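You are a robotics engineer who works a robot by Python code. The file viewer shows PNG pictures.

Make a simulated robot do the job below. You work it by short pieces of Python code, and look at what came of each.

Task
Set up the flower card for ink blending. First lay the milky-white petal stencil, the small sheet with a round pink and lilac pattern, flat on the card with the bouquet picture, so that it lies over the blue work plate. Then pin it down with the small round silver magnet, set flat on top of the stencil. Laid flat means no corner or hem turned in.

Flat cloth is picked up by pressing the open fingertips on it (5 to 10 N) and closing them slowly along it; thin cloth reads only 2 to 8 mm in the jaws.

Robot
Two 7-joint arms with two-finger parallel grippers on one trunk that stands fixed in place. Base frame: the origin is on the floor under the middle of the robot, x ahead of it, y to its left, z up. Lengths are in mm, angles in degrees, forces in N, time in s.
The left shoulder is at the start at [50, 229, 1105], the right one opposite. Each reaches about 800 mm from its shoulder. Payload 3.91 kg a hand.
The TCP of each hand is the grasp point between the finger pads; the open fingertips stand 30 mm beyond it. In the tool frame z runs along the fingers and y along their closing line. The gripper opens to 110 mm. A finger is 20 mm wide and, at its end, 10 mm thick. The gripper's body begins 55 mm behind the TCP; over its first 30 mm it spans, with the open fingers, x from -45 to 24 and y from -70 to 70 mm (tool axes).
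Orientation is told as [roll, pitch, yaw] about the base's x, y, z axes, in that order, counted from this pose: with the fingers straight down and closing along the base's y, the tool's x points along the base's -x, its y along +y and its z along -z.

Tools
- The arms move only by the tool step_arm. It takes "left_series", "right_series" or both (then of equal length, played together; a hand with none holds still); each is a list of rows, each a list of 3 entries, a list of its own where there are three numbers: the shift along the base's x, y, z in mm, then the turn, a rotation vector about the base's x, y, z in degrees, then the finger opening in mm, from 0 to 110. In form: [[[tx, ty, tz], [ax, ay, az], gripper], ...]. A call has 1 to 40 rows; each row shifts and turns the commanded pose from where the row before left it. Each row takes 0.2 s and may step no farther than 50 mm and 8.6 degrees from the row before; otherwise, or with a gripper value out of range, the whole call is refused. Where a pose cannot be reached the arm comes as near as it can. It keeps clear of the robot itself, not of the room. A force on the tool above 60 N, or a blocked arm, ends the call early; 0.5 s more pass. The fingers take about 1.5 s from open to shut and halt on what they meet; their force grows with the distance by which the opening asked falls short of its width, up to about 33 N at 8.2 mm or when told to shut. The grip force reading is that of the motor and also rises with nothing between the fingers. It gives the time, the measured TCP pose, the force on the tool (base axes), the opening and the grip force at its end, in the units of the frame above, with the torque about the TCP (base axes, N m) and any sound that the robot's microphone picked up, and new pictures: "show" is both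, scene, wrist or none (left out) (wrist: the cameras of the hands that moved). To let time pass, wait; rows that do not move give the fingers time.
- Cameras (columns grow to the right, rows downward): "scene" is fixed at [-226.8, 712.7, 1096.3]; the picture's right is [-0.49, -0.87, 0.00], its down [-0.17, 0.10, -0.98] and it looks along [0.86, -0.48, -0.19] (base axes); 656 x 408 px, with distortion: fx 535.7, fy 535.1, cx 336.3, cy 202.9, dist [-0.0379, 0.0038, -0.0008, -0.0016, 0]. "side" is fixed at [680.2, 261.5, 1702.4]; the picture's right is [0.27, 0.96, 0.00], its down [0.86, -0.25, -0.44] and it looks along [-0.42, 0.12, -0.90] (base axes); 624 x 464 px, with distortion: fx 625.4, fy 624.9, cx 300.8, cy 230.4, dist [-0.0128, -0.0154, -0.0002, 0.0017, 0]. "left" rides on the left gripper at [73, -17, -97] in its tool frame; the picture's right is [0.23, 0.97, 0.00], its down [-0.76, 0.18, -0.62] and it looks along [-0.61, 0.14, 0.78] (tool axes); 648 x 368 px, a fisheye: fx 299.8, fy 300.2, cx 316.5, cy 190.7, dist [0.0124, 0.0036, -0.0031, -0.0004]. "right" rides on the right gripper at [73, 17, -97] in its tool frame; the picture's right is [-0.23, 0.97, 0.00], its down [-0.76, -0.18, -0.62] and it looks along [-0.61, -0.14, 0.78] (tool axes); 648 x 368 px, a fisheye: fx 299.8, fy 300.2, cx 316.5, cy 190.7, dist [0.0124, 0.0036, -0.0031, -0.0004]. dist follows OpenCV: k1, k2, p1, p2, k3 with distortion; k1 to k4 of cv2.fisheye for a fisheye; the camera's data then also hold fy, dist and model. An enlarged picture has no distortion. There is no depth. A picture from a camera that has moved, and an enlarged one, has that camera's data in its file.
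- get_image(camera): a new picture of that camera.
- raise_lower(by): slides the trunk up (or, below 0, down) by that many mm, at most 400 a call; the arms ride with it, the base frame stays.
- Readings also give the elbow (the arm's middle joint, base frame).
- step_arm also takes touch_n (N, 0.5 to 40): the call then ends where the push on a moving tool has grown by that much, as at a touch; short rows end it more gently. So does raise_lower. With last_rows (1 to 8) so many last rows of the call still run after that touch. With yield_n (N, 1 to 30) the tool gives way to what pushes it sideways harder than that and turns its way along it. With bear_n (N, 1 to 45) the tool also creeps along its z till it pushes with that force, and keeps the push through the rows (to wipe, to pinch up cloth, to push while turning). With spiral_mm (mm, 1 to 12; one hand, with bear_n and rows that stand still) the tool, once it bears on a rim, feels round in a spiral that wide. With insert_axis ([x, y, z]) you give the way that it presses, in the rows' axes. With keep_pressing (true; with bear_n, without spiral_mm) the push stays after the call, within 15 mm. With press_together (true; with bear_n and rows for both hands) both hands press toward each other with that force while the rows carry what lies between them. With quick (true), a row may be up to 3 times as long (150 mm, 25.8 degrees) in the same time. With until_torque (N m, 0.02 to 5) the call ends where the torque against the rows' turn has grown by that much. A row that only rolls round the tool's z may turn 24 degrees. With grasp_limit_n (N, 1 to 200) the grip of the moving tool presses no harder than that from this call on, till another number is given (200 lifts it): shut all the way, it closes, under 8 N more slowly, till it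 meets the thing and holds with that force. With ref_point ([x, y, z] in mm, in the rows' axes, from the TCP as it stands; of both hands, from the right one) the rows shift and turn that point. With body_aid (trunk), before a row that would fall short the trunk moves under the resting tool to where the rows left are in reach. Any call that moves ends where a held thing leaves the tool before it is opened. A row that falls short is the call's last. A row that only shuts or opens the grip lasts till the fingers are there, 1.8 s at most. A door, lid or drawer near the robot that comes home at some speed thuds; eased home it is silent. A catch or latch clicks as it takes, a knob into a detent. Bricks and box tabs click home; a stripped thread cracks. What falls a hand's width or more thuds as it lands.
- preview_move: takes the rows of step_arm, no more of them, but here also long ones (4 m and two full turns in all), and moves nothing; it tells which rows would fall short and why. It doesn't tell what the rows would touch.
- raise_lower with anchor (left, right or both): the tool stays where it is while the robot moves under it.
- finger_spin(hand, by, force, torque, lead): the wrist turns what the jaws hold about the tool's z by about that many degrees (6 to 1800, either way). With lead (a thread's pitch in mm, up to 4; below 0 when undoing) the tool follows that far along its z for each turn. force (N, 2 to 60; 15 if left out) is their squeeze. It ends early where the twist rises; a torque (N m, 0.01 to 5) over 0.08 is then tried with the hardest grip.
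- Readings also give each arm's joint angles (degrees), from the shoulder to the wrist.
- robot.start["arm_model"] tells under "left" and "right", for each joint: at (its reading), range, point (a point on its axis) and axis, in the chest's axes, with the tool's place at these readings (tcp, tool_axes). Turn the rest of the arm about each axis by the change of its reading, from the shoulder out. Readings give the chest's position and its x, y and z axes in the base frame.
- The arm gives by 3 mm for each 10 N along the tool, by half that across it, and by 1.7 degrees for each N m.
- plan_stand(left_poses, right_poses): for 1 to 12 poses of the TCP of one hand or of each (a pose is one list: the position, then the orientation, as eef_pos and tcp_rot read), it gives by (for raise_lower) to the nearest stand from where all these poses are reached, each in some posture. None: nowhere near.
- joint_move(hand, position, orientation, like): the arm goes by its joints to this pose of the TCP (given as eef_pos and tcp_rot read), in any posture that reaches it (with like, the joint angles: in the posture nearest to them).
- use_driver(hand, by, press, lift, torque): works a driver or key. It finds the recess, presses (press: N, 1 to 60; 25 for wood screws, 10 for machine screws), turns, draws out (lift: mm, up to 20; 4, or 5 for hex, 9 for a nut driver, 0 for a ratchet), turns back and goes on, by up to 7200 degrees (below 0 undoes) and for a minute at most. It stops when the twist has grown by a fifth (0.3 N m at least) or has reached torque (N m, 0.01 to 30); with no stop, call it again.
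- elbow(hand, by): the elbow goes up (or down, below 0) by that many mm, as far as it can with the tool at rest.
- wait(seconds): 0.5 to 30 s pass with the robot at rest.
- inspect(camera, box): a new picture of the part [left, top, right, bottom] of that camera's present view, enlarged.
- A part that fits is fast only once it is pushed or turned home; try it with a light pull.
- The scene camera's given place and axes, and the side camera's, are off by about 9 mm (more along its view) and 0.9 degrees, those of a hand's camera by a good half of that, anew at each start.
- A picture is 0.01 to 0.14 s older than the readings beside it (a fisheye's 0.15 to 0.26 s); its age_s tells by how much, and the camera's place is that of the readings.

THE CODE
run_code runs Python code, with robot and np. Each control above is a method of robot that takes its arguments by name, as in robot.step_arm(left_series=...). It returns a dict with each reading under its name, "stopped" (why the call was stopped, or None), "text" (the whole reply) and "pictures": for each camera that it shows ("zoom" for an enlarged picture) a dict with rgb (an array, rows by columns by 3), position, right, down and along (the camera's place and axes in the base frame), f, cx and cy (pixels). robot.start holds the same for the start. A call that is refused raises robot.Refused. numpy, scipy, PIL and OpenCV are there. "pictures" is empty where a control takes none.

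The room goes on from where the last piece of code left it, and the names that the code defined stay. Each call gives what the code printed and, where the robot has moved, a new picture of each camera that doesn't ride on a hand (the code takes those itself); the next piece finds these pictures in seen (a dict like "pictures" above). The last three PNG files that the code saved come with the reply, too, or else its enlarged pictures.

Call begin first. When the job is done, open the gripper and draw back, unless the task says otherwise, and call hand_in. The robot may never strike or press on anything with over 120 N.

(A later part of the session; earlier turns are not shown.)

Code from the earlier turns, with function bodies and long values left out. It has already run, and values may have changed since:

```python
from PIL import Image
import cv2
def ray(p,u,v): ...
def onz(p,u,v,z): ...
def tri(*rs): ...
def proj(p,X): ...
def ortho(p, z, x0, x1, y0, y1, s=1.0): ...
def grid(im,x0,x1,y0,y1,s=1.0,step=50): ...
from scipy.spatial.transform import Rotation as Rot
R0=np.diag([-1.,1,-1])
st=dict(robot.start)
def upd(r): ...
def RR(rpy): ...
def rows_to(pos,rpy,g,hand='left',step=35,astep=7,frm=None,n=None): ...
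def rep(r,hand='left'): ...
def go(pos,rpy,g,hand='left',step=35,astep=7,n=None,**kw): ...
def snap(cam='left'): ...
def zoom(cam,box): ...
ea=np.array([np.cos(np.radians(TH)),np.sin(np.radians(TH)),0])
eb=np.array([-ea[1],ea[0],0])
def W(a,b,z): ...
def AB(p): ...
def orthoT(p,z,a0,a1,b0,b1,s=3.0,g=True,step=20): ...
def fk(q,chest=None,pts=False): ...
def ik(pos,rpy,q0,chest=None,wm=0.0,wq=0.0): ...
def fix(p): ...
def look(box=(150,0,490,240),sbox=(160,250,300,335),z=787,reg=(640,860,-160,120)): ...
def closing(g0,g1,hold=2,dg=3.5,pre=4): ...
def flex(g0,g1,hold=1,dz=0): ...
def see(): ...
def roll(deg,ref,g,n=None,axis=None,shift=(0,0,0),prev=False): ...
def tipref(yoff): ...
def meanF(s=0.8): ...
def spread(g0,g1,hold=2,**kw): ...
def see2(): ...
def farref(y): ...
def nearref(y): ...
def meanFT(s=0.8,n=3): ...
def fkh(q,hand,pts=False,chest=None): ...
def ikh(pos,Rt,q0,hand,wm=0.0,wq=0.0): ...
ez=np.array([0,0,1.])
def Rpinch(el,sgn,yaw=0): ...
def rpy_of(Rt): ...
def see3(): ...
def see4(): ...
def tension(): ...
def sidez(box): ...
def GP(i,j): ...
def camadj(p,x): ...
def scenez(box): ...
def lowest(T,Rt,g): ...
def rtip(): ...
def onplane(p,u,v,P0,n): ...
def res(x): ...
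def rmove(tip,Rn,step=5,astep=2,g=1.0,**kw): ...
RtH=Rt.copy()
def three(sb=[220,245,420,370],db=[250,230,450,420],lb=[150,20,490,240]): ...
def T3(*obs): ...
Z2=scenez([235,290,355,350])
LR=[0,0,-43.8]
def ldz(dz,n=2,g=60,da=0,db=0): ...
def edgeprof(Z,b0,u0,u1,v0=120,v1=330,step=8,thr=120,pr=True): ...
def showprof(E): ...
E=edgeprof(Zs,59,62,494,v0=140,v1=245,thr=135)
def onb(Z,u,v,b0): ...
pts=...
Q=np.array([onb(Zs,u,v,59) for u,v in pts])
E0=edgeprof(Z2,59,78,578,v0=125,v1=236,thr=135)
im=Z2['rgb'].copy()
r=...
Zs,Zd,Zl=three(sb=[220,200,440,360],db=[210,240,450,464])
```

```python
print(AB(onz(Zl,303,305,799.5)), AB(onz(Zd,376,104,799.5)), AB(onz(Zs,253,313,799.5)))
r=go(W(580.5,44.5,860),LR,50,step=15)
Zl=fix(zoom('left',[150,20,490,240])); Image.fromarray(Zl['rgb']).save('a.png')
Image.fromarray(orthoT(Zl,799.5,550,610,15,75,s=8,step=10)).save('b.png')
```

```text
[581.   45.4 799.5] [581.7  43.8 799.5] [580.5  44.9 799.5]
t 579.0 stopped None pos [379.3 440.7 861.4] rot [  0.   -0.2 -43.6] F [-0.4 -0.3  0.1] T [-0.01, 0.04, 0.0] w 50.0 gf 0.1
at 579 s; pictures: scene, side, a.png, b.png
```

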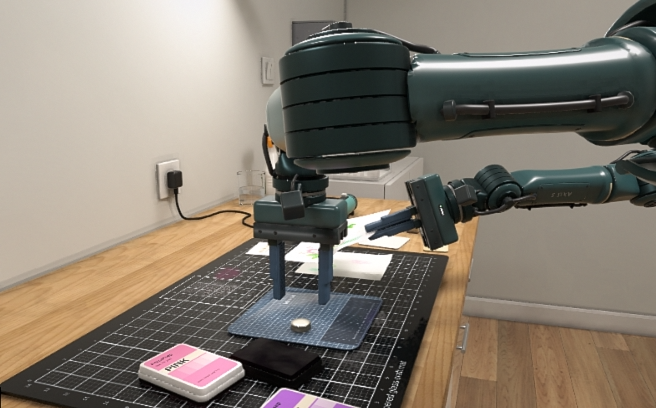

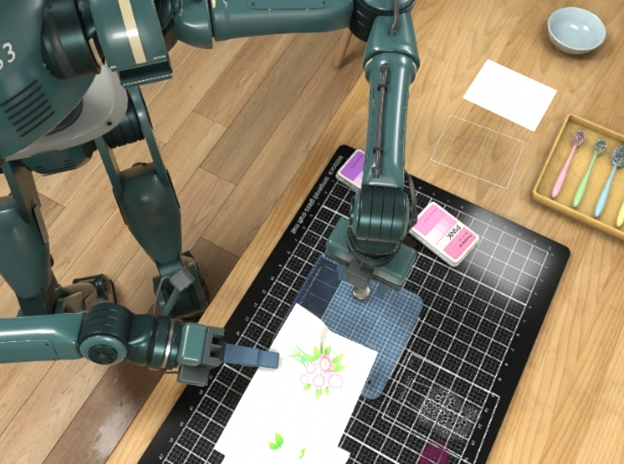

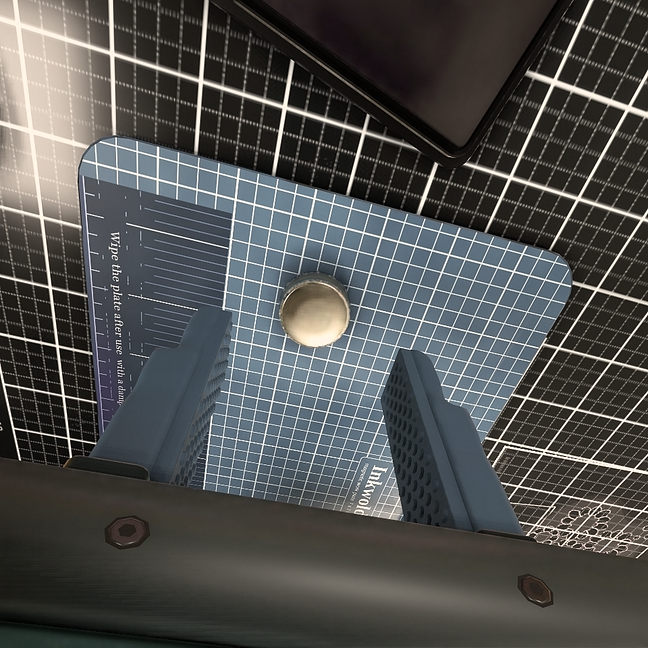

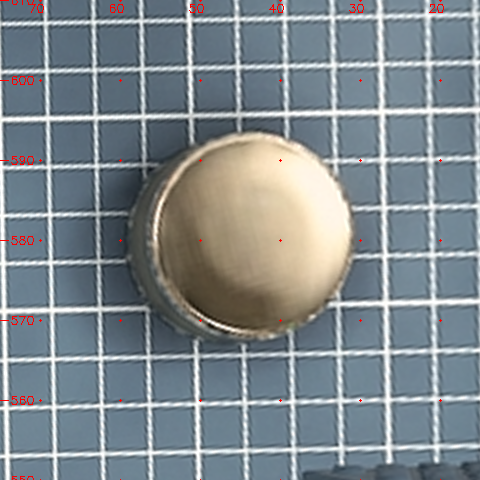

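```python
r=go(W(581,44,832),LR,44,step=8)
r=go(W(581,44,822),LR,44,step=2,touch_n=3)
print(AB(st['left_eef_pos']))
r=upd(robot.step_arm(left_series=closing(44,22,hold=1,dg=3,pre=1),grasp_limit_n=14)); rep(r)
Zs=scenez([250,290,350,350]); Image.fromarray(Zs['rgb']).save('a.png')
```

```text
t 580.4 stopped None pos [380.4 443.3 830.6] rot [ -0.1   0.1 -43.6] F [ 0.1 -0.5  0.8] T [0.02, 0.0, 0.0] w 44.1 gf 0.0
t 581.7 stopped None pos [378.8 442.3 823.5] rot [ -0.1   0.  -44.1] F [ 0.6  0.7 -0.4] T [0.0, -0.01, -0.03] w 44.1 gf 0.1
[580.6  44.9 823.5]
t 583.8 stopped None pos [378.8 442.1 823.5] rot [ -0.1   0.  -44.1] F [ 0.8  0.  -1. ] T [0.02, 0.03, -0.05] w 25.7 gf 11.9
at 584 s; pictures: scene, side, a.png
```

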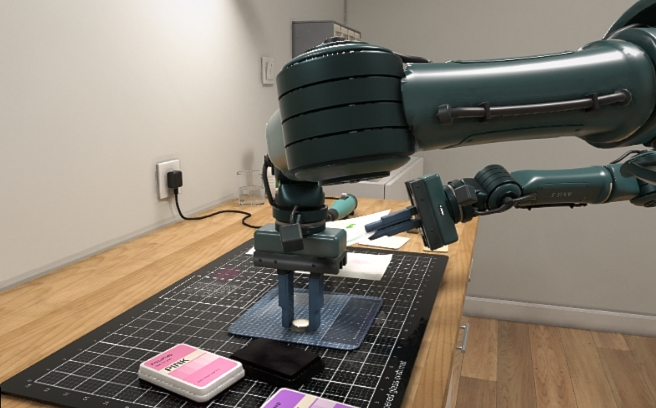

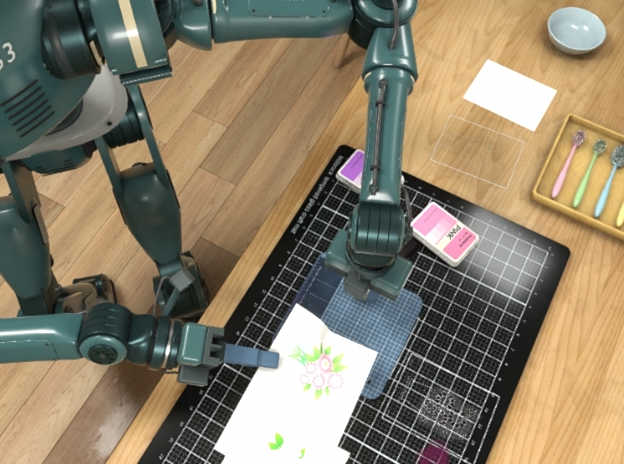

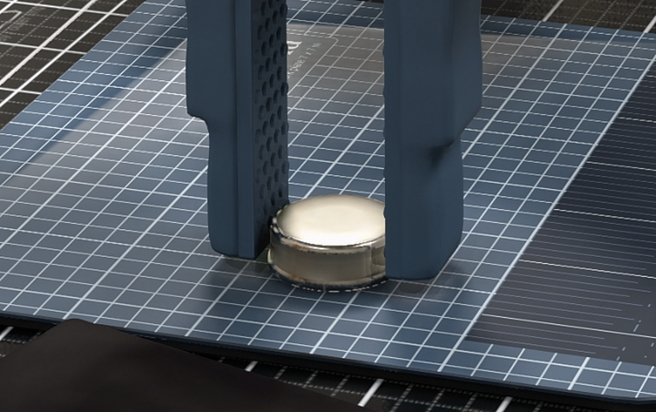

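```python
r=upd(robot.step_arm(left_series=[[[0,0,0],[0,0,0],34]]*3))
r=ldz(-1.8,g=34)
if st['left_eef_pos'][2]>822.3: r=ldz(-0.8,g=34)
r=upd(robot.step_arm(left_series=closing(34,22,hold=1,dg=3,pre=1),grasp_limit_n=14)); rep(r)
zg=st['left_eef_pos'][2]
for dz in (2,3,7):
    r=ldz(dz,n=3,g=22); print(r['left_width'],r['left_finger_force'])
    if r['stopped']: break
Zs=scenez([250,290,350,350]); Image.fromarray(Zs['rgb']).save('a.png')
```

```text
None [580.9  44.1 820.7] F [-0.2 -0.3 -0.2] RF [-0.1  0.3 -0.2]
t 587.6 stopped None pos [379.5 441.9 820.7] rot [ -0.2   0.1 -44.2] F [-0.4 -0.3  1.5] T [-0.02, 0.0, -0.04] w 26.2 gf 11.5
None [580.7  45.6 823. ] F [-0.1  0.1 -0.4] RF [-0.1 -0.1 -0.1]
26.2 12.1
None [582.2  43.3 826.1] F [-0.3 -0.1  0.1] RF [-0.1 -0.2 -0.1]
26.2 11.4
None [581.9  43.7 831.8] F [0.  0.2 0. ] RF [-0.   0.2  0. ]
26.2 12.0
at 592 s; pictures: scene, side, a.png
```

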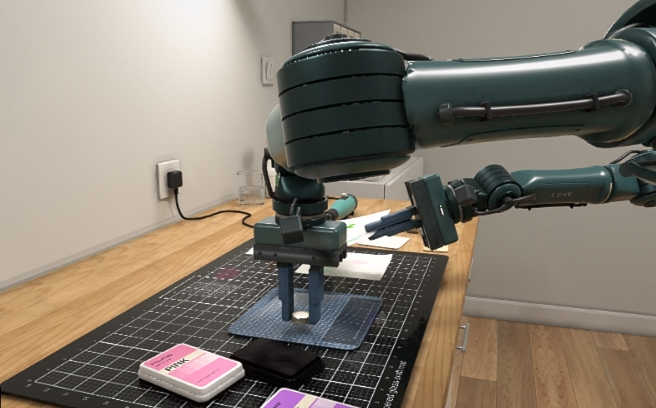

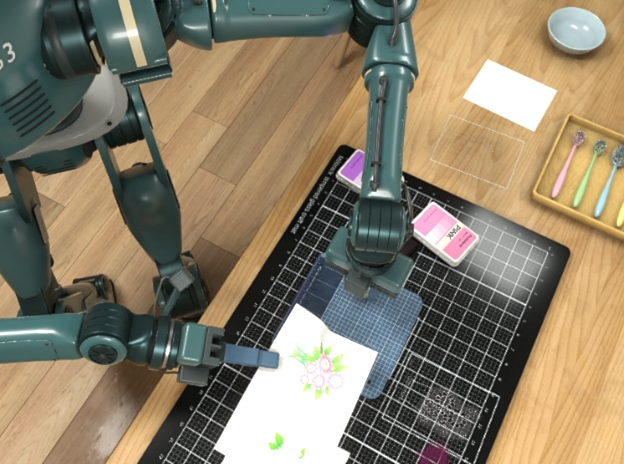

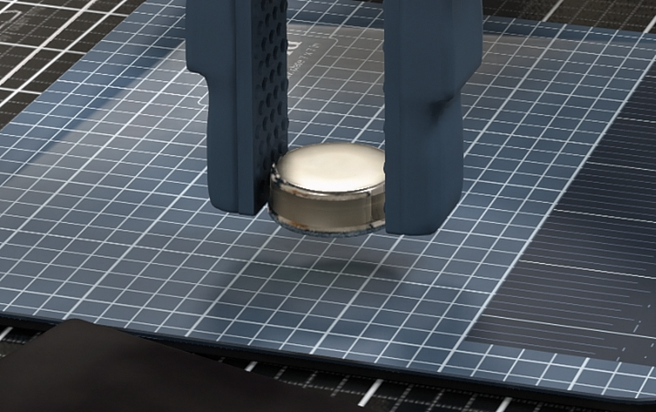

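```python
r=go(W(731,51,832),LR,22,step=8)
assert not r['stopped'] and r['left_width']>24
r=go(W(731,51,820.5),LR,22,step=2.5)
for i in range(8):
    r=ldz(-0.8,n=1,g=22)
    if r['left_mean force'][2]>0.8 or r['left_eef_pos'][2]<817.0: break
r=upd(robot.step_arm(left_series=closing(22,44,hold=1,dg=4,pre=0))); rep(r)
r=go(W(731,51,900),LR,44,step=10)
Zl=fix(zoom('left',[150,20,490,240])); Image.fromarray(Zl['rgb']).save('a.png')
```

```text
t 596.2 stopped None pos [480.3 552.9 831.3] rot [  0.   -0.1 -43.8] F [ 0.   0.4 -0.6] T [0.03, -0.02, 0.01] w 26.2 gf 11.7
t 597.5 stopped None pos [480.1 552.8 822.1] rot [  0.1  -0.1 -43.8] F [0.3 0.2 0. ] T [0.01, 0.0, 0.01] w 26.2 gf 12.0
None [730.2  50.6 820.2] F [ 0.   0.1 -0.2] RF [-0.   0.1  0.1]
None [730.3  50.5 820.3] F [ 0.  -0.1 -0.2] RF [-0.1  0.1 -0.3]
None [729.9  49.8 819.6] F [-0.3  0.3 -0.1] RF [ 0.4  0.1 -0.2]
None [729.9  50.  819.2] F [ 0.   0.2 -0.4] RF [ 0.2 -0.1 -0.1]
None [730.   51.6 818. ] F [ 0.1  0.2 -0.4] RF [-0.2  0.1 -0.3]
None [730.1  51.7 817.7] F [ 0.4 -0.2  0.9] RF [-0.2  0.1 -0.2]
t 606.2 stopped None pos [480.9 552.9 816.7] rot [  0.   -0.1 -43.8] F [-0.4  0.   0.9] T [-0.02, -0.02, -0.03] w 44.0 gf 0.0
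t 608.5 stopped None pos [480.2 552.1 900.4] rot [  0.   -0.1 -43.8] F [-0.1  0.5  0. ] T [-0.01, 0.0, 0.0] w 44.0 gf 0.0
at 608 s; pictures: scene, side, a.png
```

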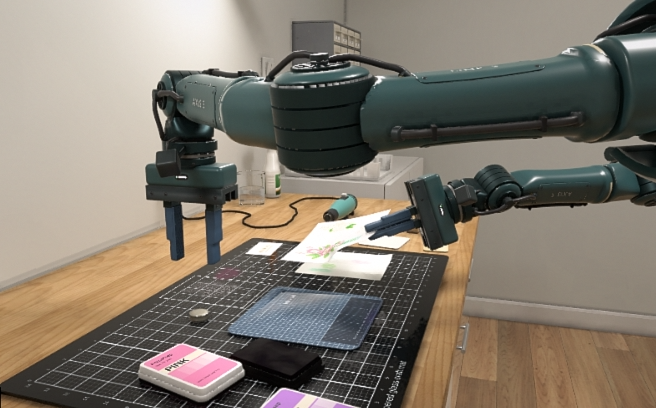

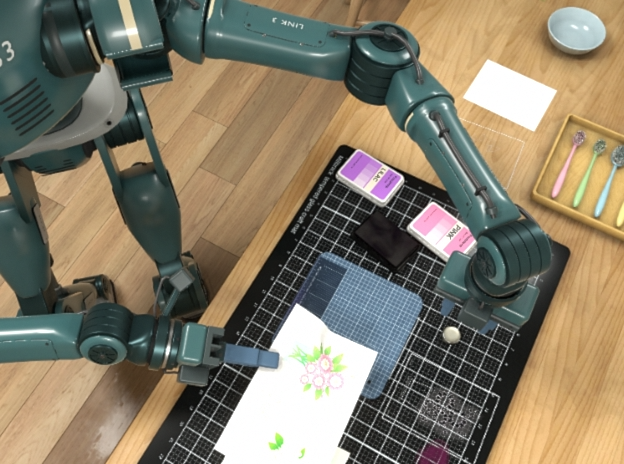

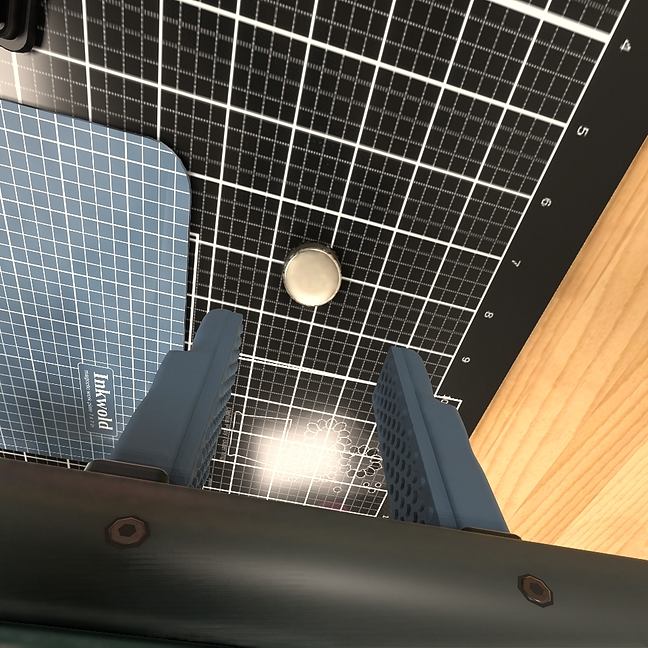

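```python
Z1=sidez([370,340,520,464]); Z2_=sidez([410,50,570,200]); Z3=scenez([200,225,330,300])
Image.fromarray(Z1['rgb']).save('a.png');Image.fromarray(Z2_['rgb']).save('b.png');Image.fromarray(Z3['rgb']).save('c.png')
```

```text
at 608 s; pictures: a.png, b.png, c.png
```

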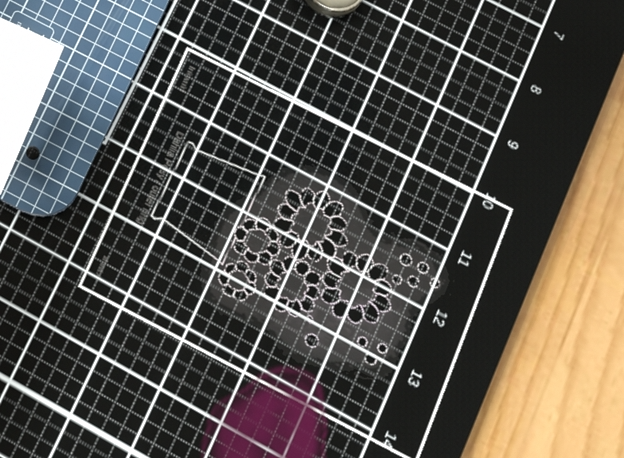

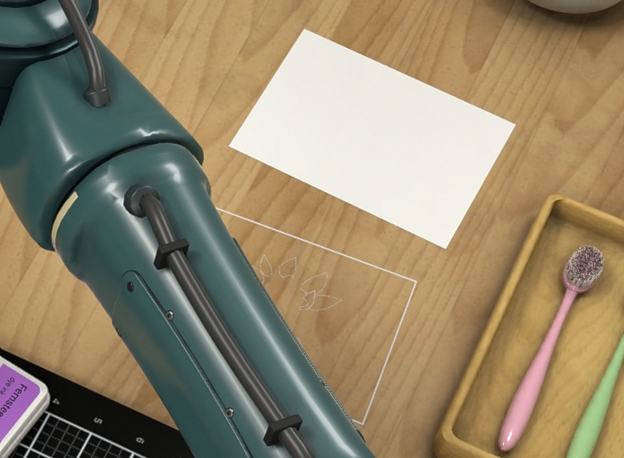

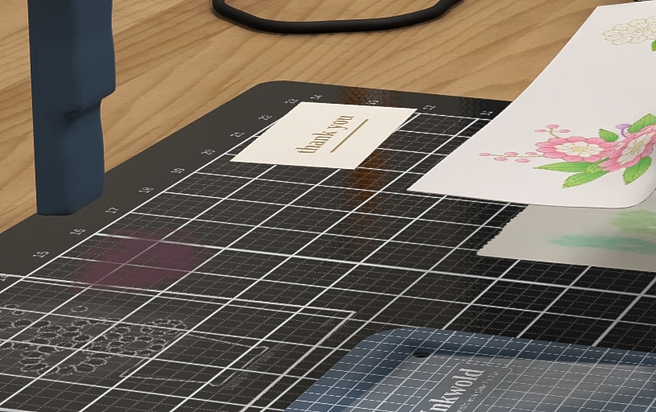

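```python
Zs=scenez([275,200,405,285]); Zd=sidez([240,280,400,420])
Image.fromarray(Zs['rgb']).save('a.png');Image.fromarray(Zd['rgb']).save('b.png')
qL=np.array(st['left_joint angles']); qR=np.array(st['right_joint angles']); print(qL,qR,st['chest position'])
def Rside(sgn,pitch=0,roll_=0,head=0):
    # fingers along -b, pitched down by pitch, rolled about b by roll_
    z=-eb*np.cos(np.radians(pitch))-ez*np.sin(np.radians(pitch))
    y=sgn*(ez*np.cos(np.radians(pitch))-eb*np.sin(np.radians(pitch)))
    R=np.stack([np.cross(y,z),y,z],1)
    R=Rot.from_rotvec(z*np.radians(roll_)).as_matrix()@R
    return Rot.from_rotvec(ez*np.radians(head)).as_matrix()@R
rng=np.random.default_rng(0)
for sgn in (1,-1):
  for pitch in (0,20):
    sols=[]
    for k in range(6):
        q0=qL+(rng.normal(0,1,7)*np.array([10,10,20,10,60,60,60]) if k else 0)
        q,e=ikh(W(590,-60,910),Rside(sgn,pitch),q0,'left',wm=1.0,wq=0.002)
        if e<1 and not any(np.abs(q-s).max()<15 for s in sols): sols.append(q)
    for q in sols: print(sgn,pitch,q.round(0),fkh(q,'left',True)[2][[3,5]].round(0).tolist())
```

```text
[ 72.8  67.1 -66.7  63.8  80.8 -93.7 -48.7] [  60.3   -2.   -83.7   77.8 -144.7   19.9  -56.5] [-0.7, -0.2, 1106.2]
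1 0 [ 25.  86. -59.  96.  31.  46. -49.] [[75.0, 537.0, 1075.0], [325.0, 509.0, 910.0]]
1 0 [-54. 108.   3.  96.  59.  60. -67.] [[140.0, 523.0, 1147.0], [325.0, 509.0, 910.0]]
1 0 [   4.   21.   35.   96.  102.  -78. -159.] [[84.0, 353.0, 823.0], [325.0, 509.0, 910.0]]
-1 0 [ -1.  28.  30.  96. 109. -70.  19.] [[64.0, 381.0, 836.0], [325.0, 509.0, 910.0]]
-1 0 [   0.   26.   31.   96.  -73.   72. -160.] [[68.0, 374.0, 832.0], [325.0, 509.0, 910.0]]
-1 20 [ -4.  43.  23. 102. 100. -66.  35.] [[52.0, 446.0, 884.0], [333.0, 501.0, 975.0]]
at 608 s; pictures: a.png, b.png
```

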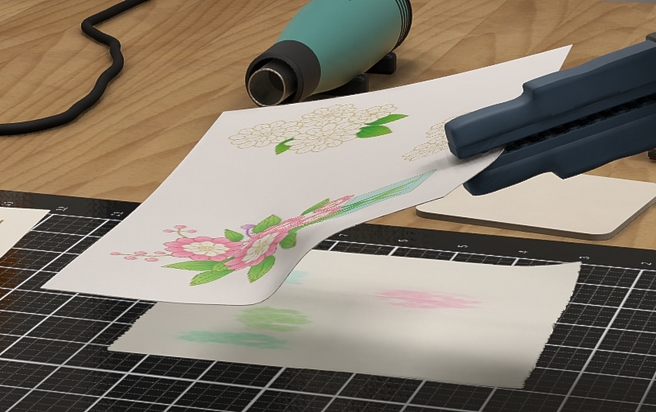

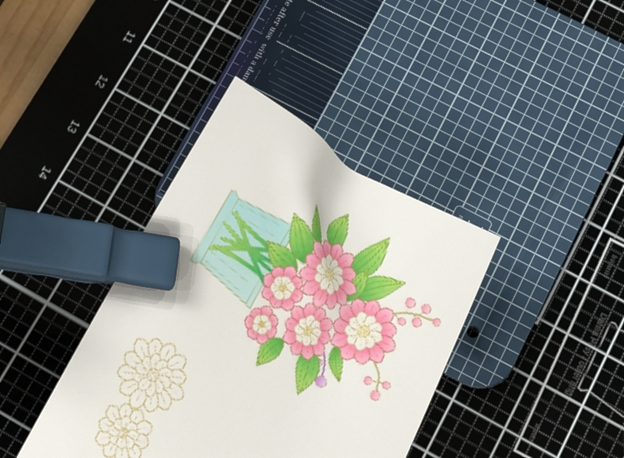

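```python
Rt=RR(st['right_tcp_rot']).as_matrix()@R0; T=np.array(st['right_eef_pos']); tip=T+30*Rt[:,2]
cor={'nL':T3((Zs,462,183),(Zd,236,76)),'fL':T3((Zs,41,288),(Zd,500,237)),'val':T3((Zs,262,302),(Zd,355,171)),'rid':T3((Zs,312,246),(Zd,318,133))}
for k,v in cor.items():
    X=W(*v[0]); print(k,v,'tool',(Rt.T@(X-tip)).round(1))
al=np.radians(23.5)
def Rvert(h,gam=0,lean=0):
    ap=Rot.from_rotvec(ez*np.radians(h)).apply(ea); bp=ez.copy().astype(float); n=np.cross(ap,bp)
    C=np.stack([ap,bp,n],1)
    C=Rot.from_rotvec(-n*np.radians(gam)).as_matrix()@C
    C=Rot.from_rotvec(-C[:,0]*np.radians(lean)).as_matrix()@C
    z=np.cos(al)*C[:,0]+np.sin(al)*C[:,1]; y=C[:,2]
    return np.stack([np.cross(y,z),y,z],1),C
for h in (15,30,45):
  for gam in (0,15):
    Rv,C=Rvert(h,gam)
    for tp in (W(520,-130,960),W(500,-180,960)):
        q,e=ikh(tp-30*Rv[:,2],Rv,qR+np.array([0,0,0,0,0,0,0]),'right',wm=1.0,wq=0.01)
        print(h,gam,AB(tp),q.round(0),round(e,1),[AB(p).round(0).tolist() for p in fkh(q,'right',True)[2][[3,5]]])
```

```text
nL (array([518.3, -51.5, 894.4]), array([3.2, 3.2])) tool [80.   7.2 11.1]
fL (array([646.4, -46.1, 851.5]), array([0.3, 0.3])) tool [ 31.4   9.7 137.2]
val (array([578. , -51.1, 852.3]), array([1.7, 1.7])) tool [ 52.5 -12.4  75.8]
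rid (array([560.1, -49.3, 872.1]), array([0.1, 0.1])) tool [63.4  0.3 54.9]
15 0 [ 520. -130.  960.] [  43.   -5.  -77.   75. -111.  -26.  -32.] 0.0 [[55.0, -314.0, 883.0], [325.0, -182.0, 872.0]]
15 0 [ 500. -180.  960.] [  44.    3.  -77.   80. -112.  -26.  -26.] 0.0 [[30.0, -352.0, 888.0], [305.0, -232.0, 872.0]]
15 15 [ 520. -130.  960.] [  22.  -15.  -48.   86. -140.   15.  -31.] 0.0 [[25.0, -216.0, 836.0], [310.0, -186.0, 927.0]]
15 15 [ 500. -180.  960.] [  25.   -6.  -47.   91. -132.   16.  -31.] 0.0 [[6.0, -263.0, 833.0], [290.0, -236.0, 927.0]]
30 0 [ 520. -130.  960.] [  58.   -3.  -92.   68. -121.  -35.    1.] 0.0 [[82.0, -358.0, 943.0], [345.0, -231.0, 872.0]]
30 0 [ 500. -180.  960.] [  61.    5.  -93.   72. -122.  -37.    6.] 0.0 [[58.0, -393.0, 952.0], [325.0, -281.0, 872.0]]
30 15 [ 520. -130.  960.] [ 37.  -5. -56.  80. -81.  16. -67.] 0.0 [[44.0, -303.0, 869.0], [332.0, -239.0, 928.0]]
30 15 [ 500. -180.  960.] [ 36.  -0. -51.  83. -79.  23. -69.] 0.0 [[20.0, -320.0, 862.0], [312.0, -289.0, 928.0]]
45 0 [ 520. -130.  960.] [  67.   -7. -104.   54. -132.  -50.   29.] 0.0 [[111.0, -355.0, 985.0], [377.0, -273.0, 872.0]]
45 0 [ 500. -180.  960.] [  69.    0. -105.   58. -132.  -53.   32.] 0.0 [[89.0, -388.0, 992.0], [357.0, -323.0, 872.0]]
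45 15 [ 520. -130.  960.] [ 42.  -9. -49.  67. -65.  40. -83.] 0.0 [[68.0, -300.0, 888.0], [366.0, -284.0, 928.0]]
45 15 [ 500. -180.  960.] [ 41.  -4. -45.  69. -64.  45. -81.] 0.0 [[49.0, -321.0, 883.0], [346.0, -334.0, 928.0]]
at 608 s; pictures: none, as the robot has not moved
```

```python
def cardcorners(T,Rt):
    ap=np.cos(al)*Rt[:,2]-np.sin(al)*Rt[:,0]; bp=np.sin(al)*Rt[:,2]+np.cos(al)*Rt[:,0]
    tp=T+30*Rt[:,2]
    return [tp+x*ap+y*bp for x in(-22,118) for y in(80,-137)]
def simrows(rows,hand):
    p=np.array(st[hand+'_eef_pos'],float); R=RR(st[hand+'_tcp_rot']); out=[]
    for d,rv,g in rows:
        p=p+np.array(d); R=Rot.from_rotvec(np.radians(rv))*R; out.append((p.copy(),R.as_matrix()@R0))
    return out
for h,gam in ((15,0),(25,0),(15,10),(25,15),(35,15)):
    Rv,C=Rvert(h,gam)
    tp=W(520,-140,965)
    T1=T+85*ez
    rows=rows_to(T1,st['right_tcp_rot'],1.0,'right',step=15)+rows_to(tp-30*Rv[:,2],rpy_of(Rv),1.0,'right',step=10,astep=4,frm=(T1,st['right_tcp_rot']))
    zs=[min(c[2] for c in cardcorners(p,R)) for p,R in simrows(rows,'right')]
    print(h,gam,len(rows),'low',round(min(zs[5:])),robot.preview_move(right_series=rows)['text'][:300])
for yaw in (45,60,75):
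    q,e=ikh(W(575,-125,1040),RR([0,0,yaw]).as_matrix()@R0,qL,'left',wm=1.0,wq=0.01); print(yaw,q.round(0),round(e,1),fkh(q,'left',True)[2][[3,5]].round(0).tolist())
rows=rows_to(W(600,-60,1090),[0,0,60],30,'left',step=30,astep=7)
print(robot.preview_move(left_series=rows)['text'])
```

```text
15 0 29 low 824 every row is in reach
25 0 29 low 822 every row is in reach
15 10 28 low 809 every row is in reach
25 15 28 low 801 every row is in reach
35 15 28 low 800 every row is in reach
45 [ 105.   53.  -89.   87.   98. -103.   79.] 0.0 [[243.0, 466.0, 1157.0], [495.0, 318.0, 1230.0]]
60 [ 105.   53.  -89.   87.   98. -103.   94.] 0.0 [[243.0, 466.0, 1158.0], [495.0, 318.0, 1230.0]]
75 [ 105.   53.  -89.   87.   98. -103.  109.] 0.0 [[243.0, 466.0, 1159.0], [495.0, 318.0, 1230.0]]
every row is in reach
at 608 s; pictures: scene, side
```

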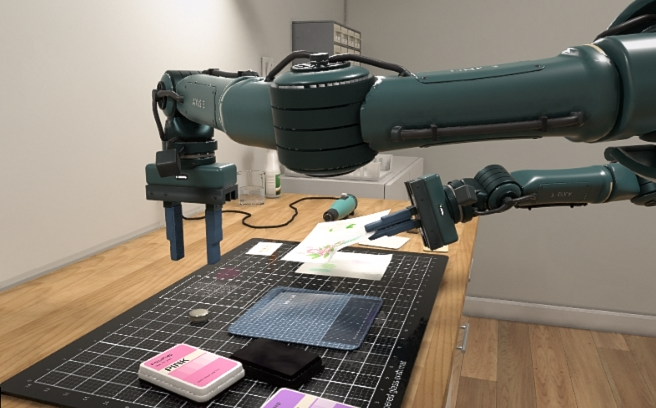

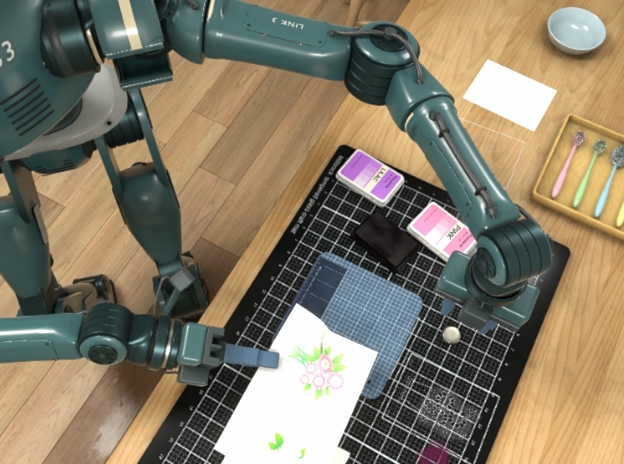

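```python
HH=20
Rv,C=Rvert(HH,0); tp=W(520,-140,960)
T=np.array(st['right_eef_pos']); T1=T+85*ez
r=upd(robot.step_arm(right_series=rows_to(T1,st['right_tcp_rot'],1.0,'right',step=10))); rep(r,'right')
assert not r['stopped']
rows=rows_to(tp-30*Rv[:,2],rpy_of(Rv),1.0,'right',step=8,astep=2.6)
print(len(rows),robot.preview_move(right_series=rows)['text'])
r=upd(robot.step_arm(right_series=rows)); rep(r,'right'); print(r['right_joint angles'])
```

```text
t 610.7 stopped None pos [461.8 259.9 974.7] rot [ 71.5   8.1 -22.5] F [ 0.1 -0.1  0.5] T [-0.01, -0.01, 0.01] w 1.6 gf 10.3
35 every row is in reach
t 618.3 stopped None pos [453.3 243.3 946.6] rot [-179.3   66.6   65.5] F [ 0.6 -0.2 -0.4] T [-0.02, -0.01, 0.01] w 1.6 gf 10.0
[50.6, -2.0, -84.6, 73.5, -110.2, -30.4, -20.9]
at 618 s; pictures: scene, side
```

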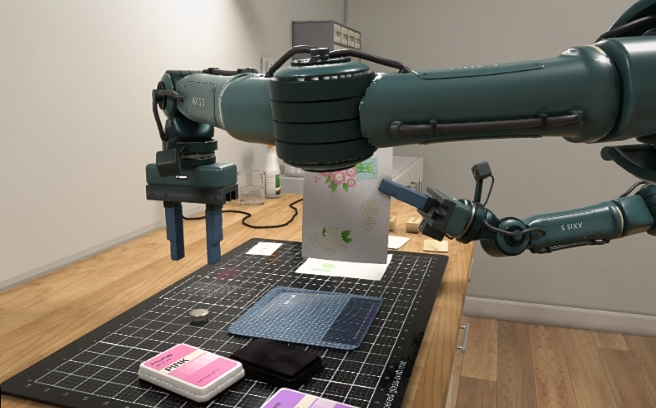

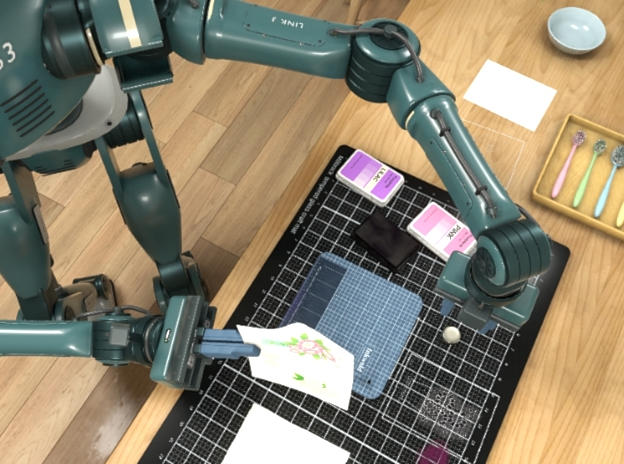

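```python
Rt=RR(st['right_tcp_rot']).as_matrix()@R0; T=np.array(st['right_eef_pos']); tip=T+30*Rt[:,2]
for k,v in dict(nL=(80,7,11),rid=(63.4,0,55),val=(52.5,-12.4,75.8),fL=(31.4,9.7,137)).items(): print(k,AB(tip+Rt@np.array(v)))
r=go(W(690,40,1105),[0,0,20],40,step=25,astep=7); assert not r['stopped']
rows=rows_to(W(580,-108,1105),[0,0,65],40,step=20,astep=6); print(robot.preview_move(left_series=rows)['text'])
r=go(W(580,-108,1105),[0,0,65],40,step=20,astep=6); print(r['left_joint angles'],r['chest position'],AB(r['right_eef_pos']))
P1=fix(snap()); Zl=fix(zoom('left',[150,20,490,280])); Image.fromarray(P1['rgb']).save('a.png'); Image.fromarray(Zl['rgb']).save('b.png')
Zs=scenez([280,130,420,280]); Image.fromarray(Zs['rgb']).save('c.png')
```

```text
nL [ 500.6 -153.5 1036.3]
rid [ 542.4 -131.  1038.5]
val [ 560.2 -111.3 1036.9]
fL [ 628.4 -110.2 1041.7]
t 620.9 stopped None pos [ 461.2  516.6 1103.9] rot [ 0.1  0.2 20.3] F [ 0.   0.5 -0.8] T [0.0, -0.02, -0.02] w 40.0 gf 0.1
every row is in reach
t 623.6 stopped None pos [ 485.9  333.5 1105.4] rot [ 0.  -0.1 64.9] F [ 0.5  0.2 -0.8] T [0.0, 0.01, -0.01] w 40.0 gf 0.0
[115.3, 52.3, -92.2, 81.3, 103.2, -109.9, 95.9] [-0.0, 0.0, 1101.4] [ 492.6 -148.4  946.7]
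at 624 s; pictures: scene, side, a.png, b.png, c.png
```

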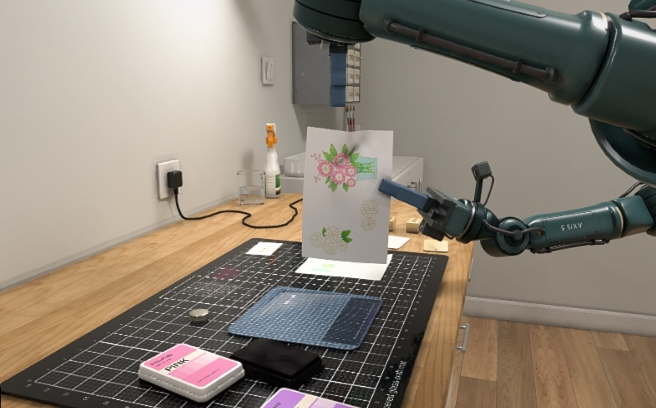

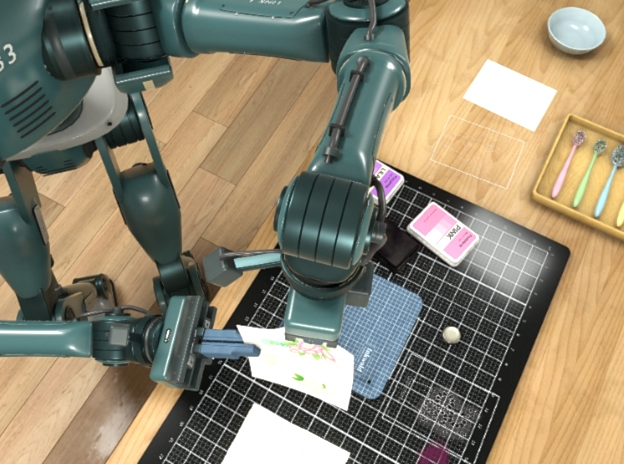

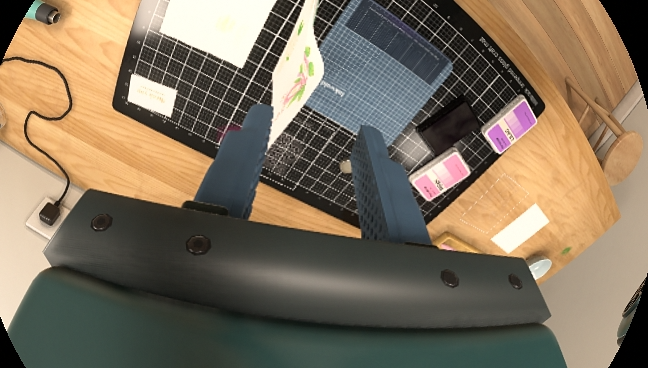

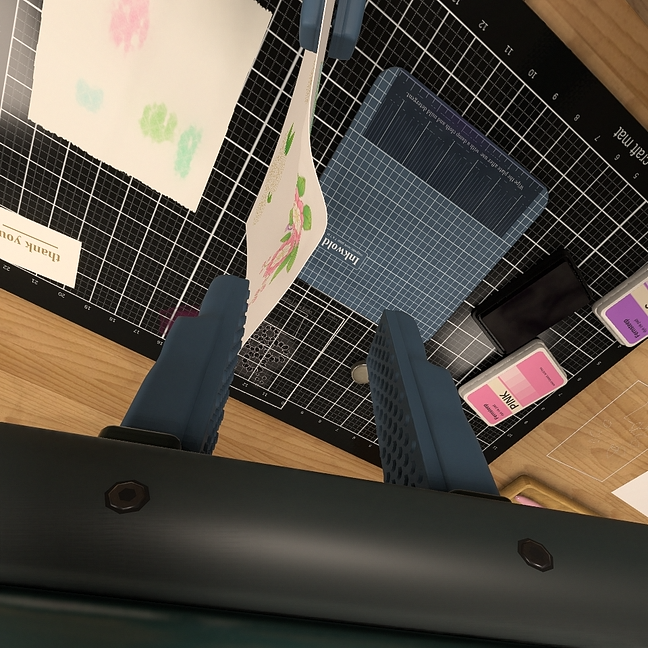

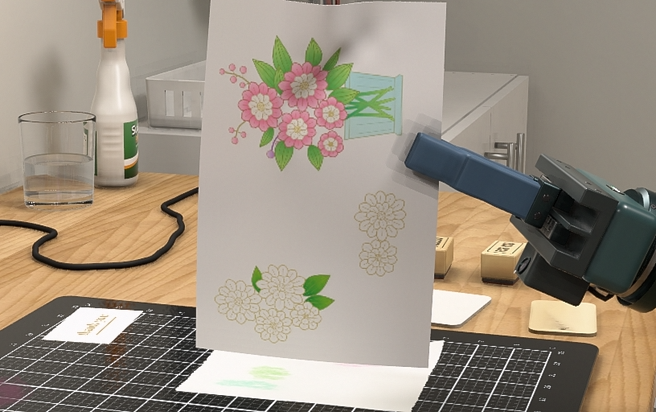

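```python
Zs=scenez([298,115,402,200]); im=Zs['rgb'].astype(float)
Image.fromarray(np.clip((im-90)*2.4,0,255).astype(np.uint8)).save('a.png')
Zl=fix(zoom('left',[230,0,410,180])); Image.fromarray(Zl['rgb']).save('b.png')
Image.fromarray(orthoT(P1,1038,490,650,-180,-70,s=5,step=10)).save('c.png')
```

```text
at 624 s; pictures: a.png, b.png, c.png
```

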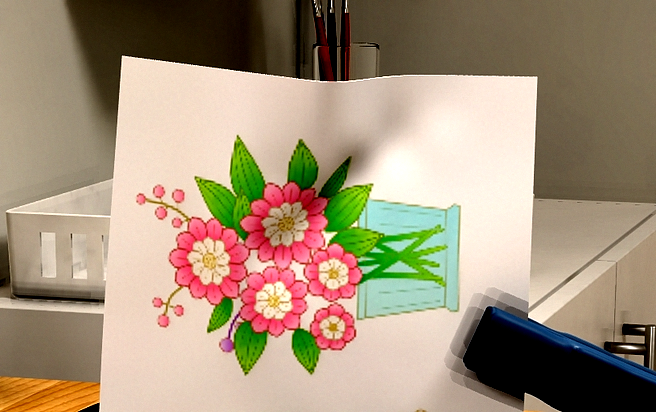

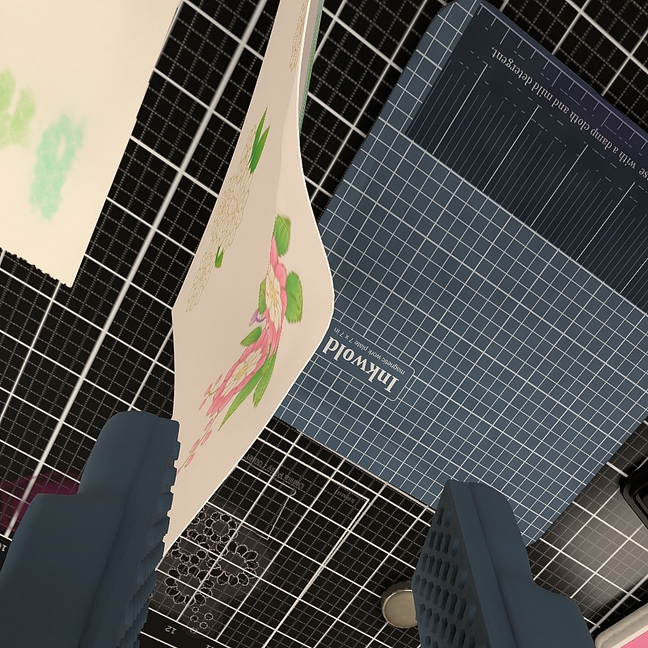

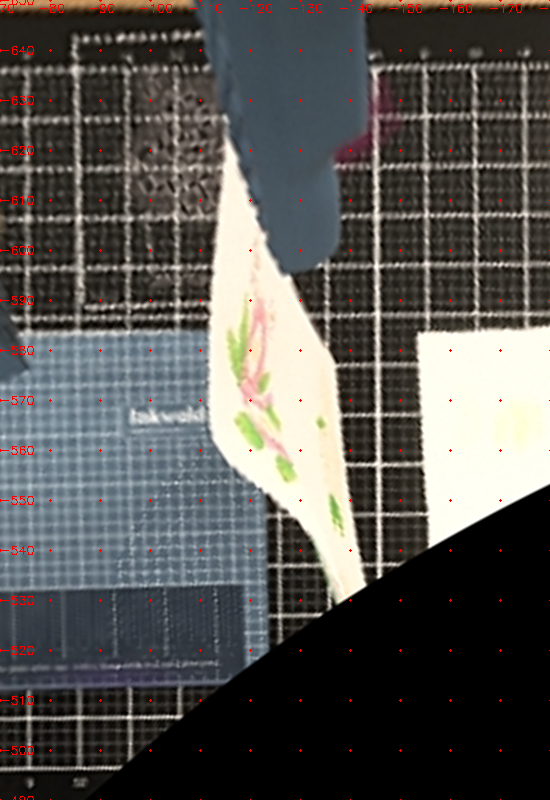

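```python
print('V0',T3((Zs,335,81),(Zl,336,298)))
print('R0',T3((Zs,402,75),(Zl,301,160)))
for uv in ((123,56),(537,77),(250,72)): print(uv,onb(Zs,*uv,-113 if uv[0]<400 else -152))
r=go(W(576,-112,1078),[0,0,45],30,step=8,astep=5)
Zl=fix(zoom('left',[220,0,420,200])); Image.fromarray(Zl['rgb']).save('b.png')
Image.fromarray(orthoT(Zl,1038,520,620,-150,-80,s=7,step=10)).save('c.png')
Zs=scenez([298,85,402,170]); Image.fromarray(Zs['rgb']).save('a.png')
```

```text
V0 (array([ 558.6, -113.7, 1038.9]), array([1., 1.]))
R0 (array([ 542.9, -130.5, 1040.1]), array([2.3, 2.3]))
(123, 56) [ 626.6 -113.  1044.7]
(537, 77) [ 502.  -152.  1038.8]
(250, 72) [ 584.8 -113.  1040.8]
t 625.1 stopped None pos [ 486.5  329.  1078.1] rot [ 0.1  0.  45. ] F [0.4 0.2 0.6] T [0.0, -0.01, 0.0] w 30.3 gf 0.0
at 625 s; pictures: scene, side, b.png, c.png, a.png
```

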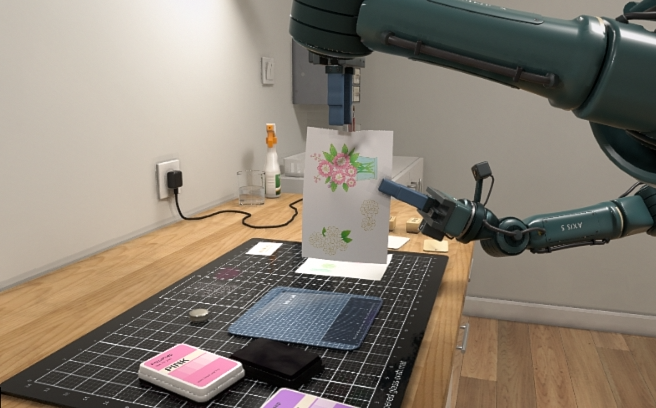

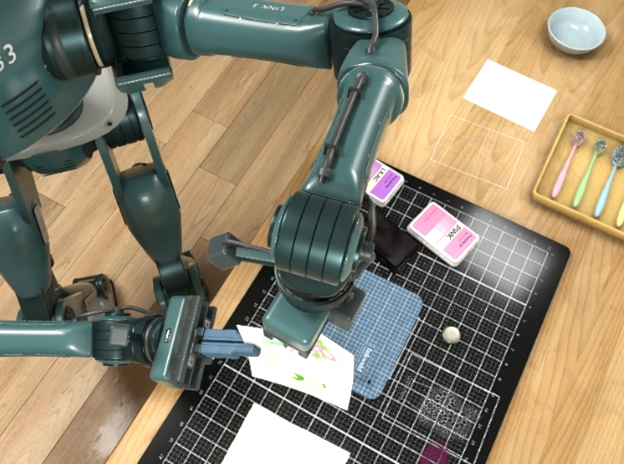

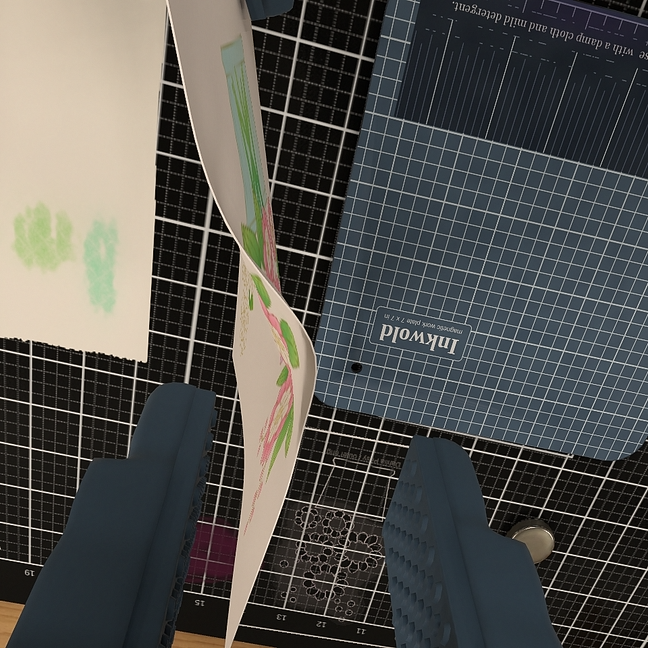

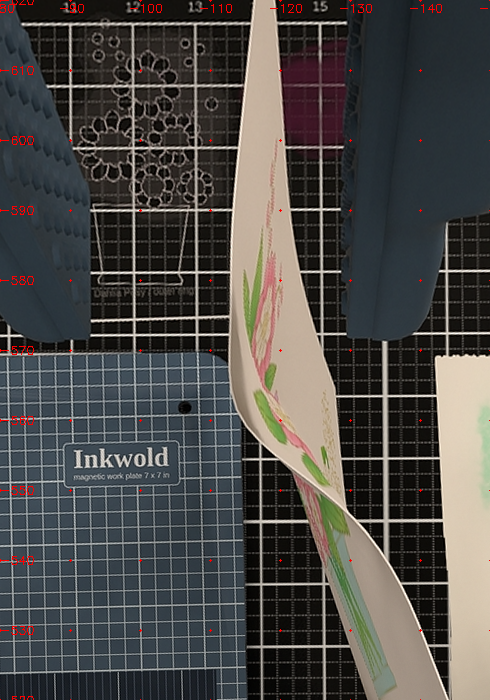

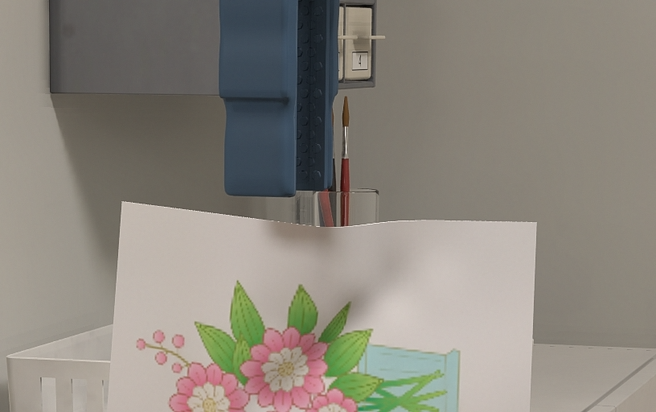

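```python
r=go(W(575.5,-114.5,1040),[0,0,45],30,step=5)
Zl=fix(zoom('left',[220,0,420,230])); Image.fromarray(Zl['rgb']).save('b.png')
Image.fromarray(orthoT(Zl,1039,520,620,-150,-80,s=7,step=10)).save('c.png')
Zs=scenez([298,100,402,185]); Image.fromarray(Zs['rgb']).save('a.png'); print(AB(st['left_eef_pos']))
```

```text
t 627.1 stopped None pos [ 488.1  324.7 1039. ] rot [ 0.  0. 45.] F [-0.4  0.   0.3] T [0.0, 0.0, 0.0] w 30.3 gf 0.0
[ 574.7 -115.5 1039. ]
at 627 s; pictures: scene, side, b.png, c.png, a.png
```

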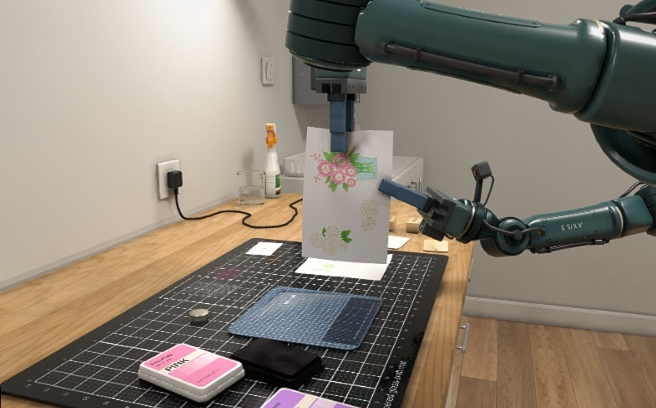

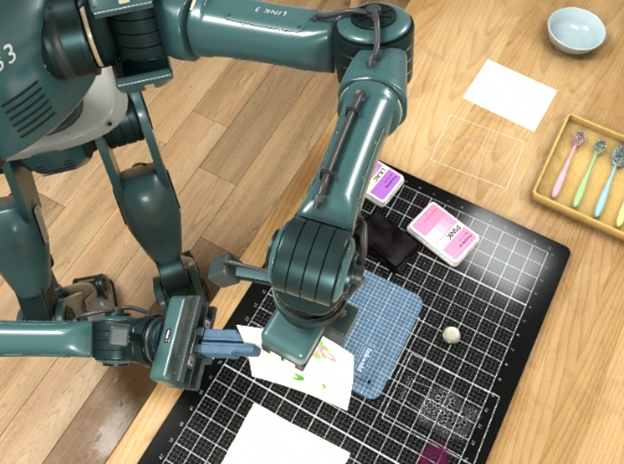

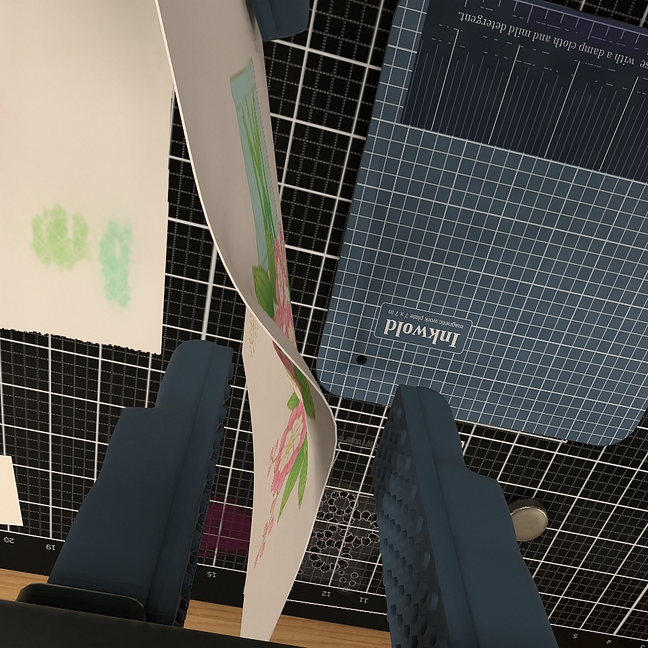

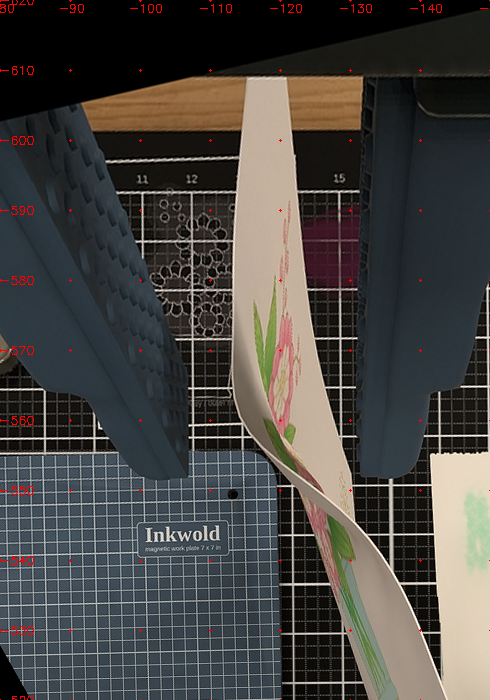

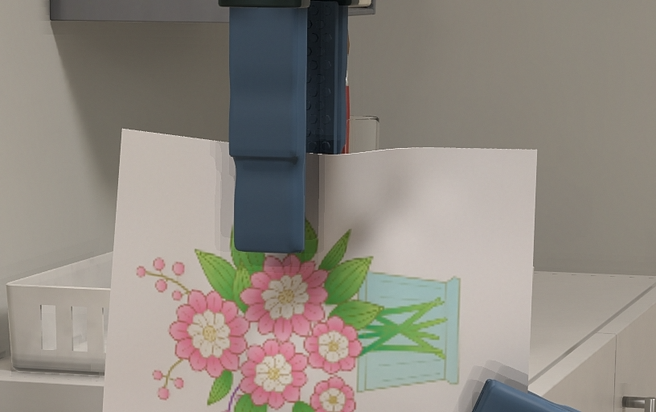

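```python
rows=[[[0,0,0],[0,0,0],g] for g in (26,22,18,14,10.5,7.2,7.2,4.1,4.1,1.0,1.0,1.0,1.0)]
r=upd(robot.step_arm(left_series=rows,grasp_limit_n=8)); rep(r); rep(r,'right')
def topview(z=1039,reg=(500,620,-170,-70),s=5.5,box=[200,0,440,240]):
    Zl=fix(zoom('left',box)); Image.fromarray(Zl['rgb']).save('b.png')
    Image.fromarray(orthoT(Zl,z,*reg,s=s,step=10)).save('c.png')
    Zs=scenez([280,100,440,280]); Image.fromarray(Zs['rgb']).save('a.png'); return Zl,Zs
Zl,Zs=topview()
```

```text
t 631.5 stopped None pos [ 487.3  325.9 1042.1] rot [-0.1  0.1 45. ] F [0.7 0.1 0.7] T [-0.03, 0.01, 0.02] w 1.6 gf 7.1
t 631.5 stopped None pos [453.2 243.4 946.6] rot [-179.5   66.5   65.3] F [ 0.6 -0.3 -1.3] T [0.01, 0.0, 0.01] w 1.6 gf 10.6
at 632 s; pictures: scene, side, b.png, c.png, a.png
```

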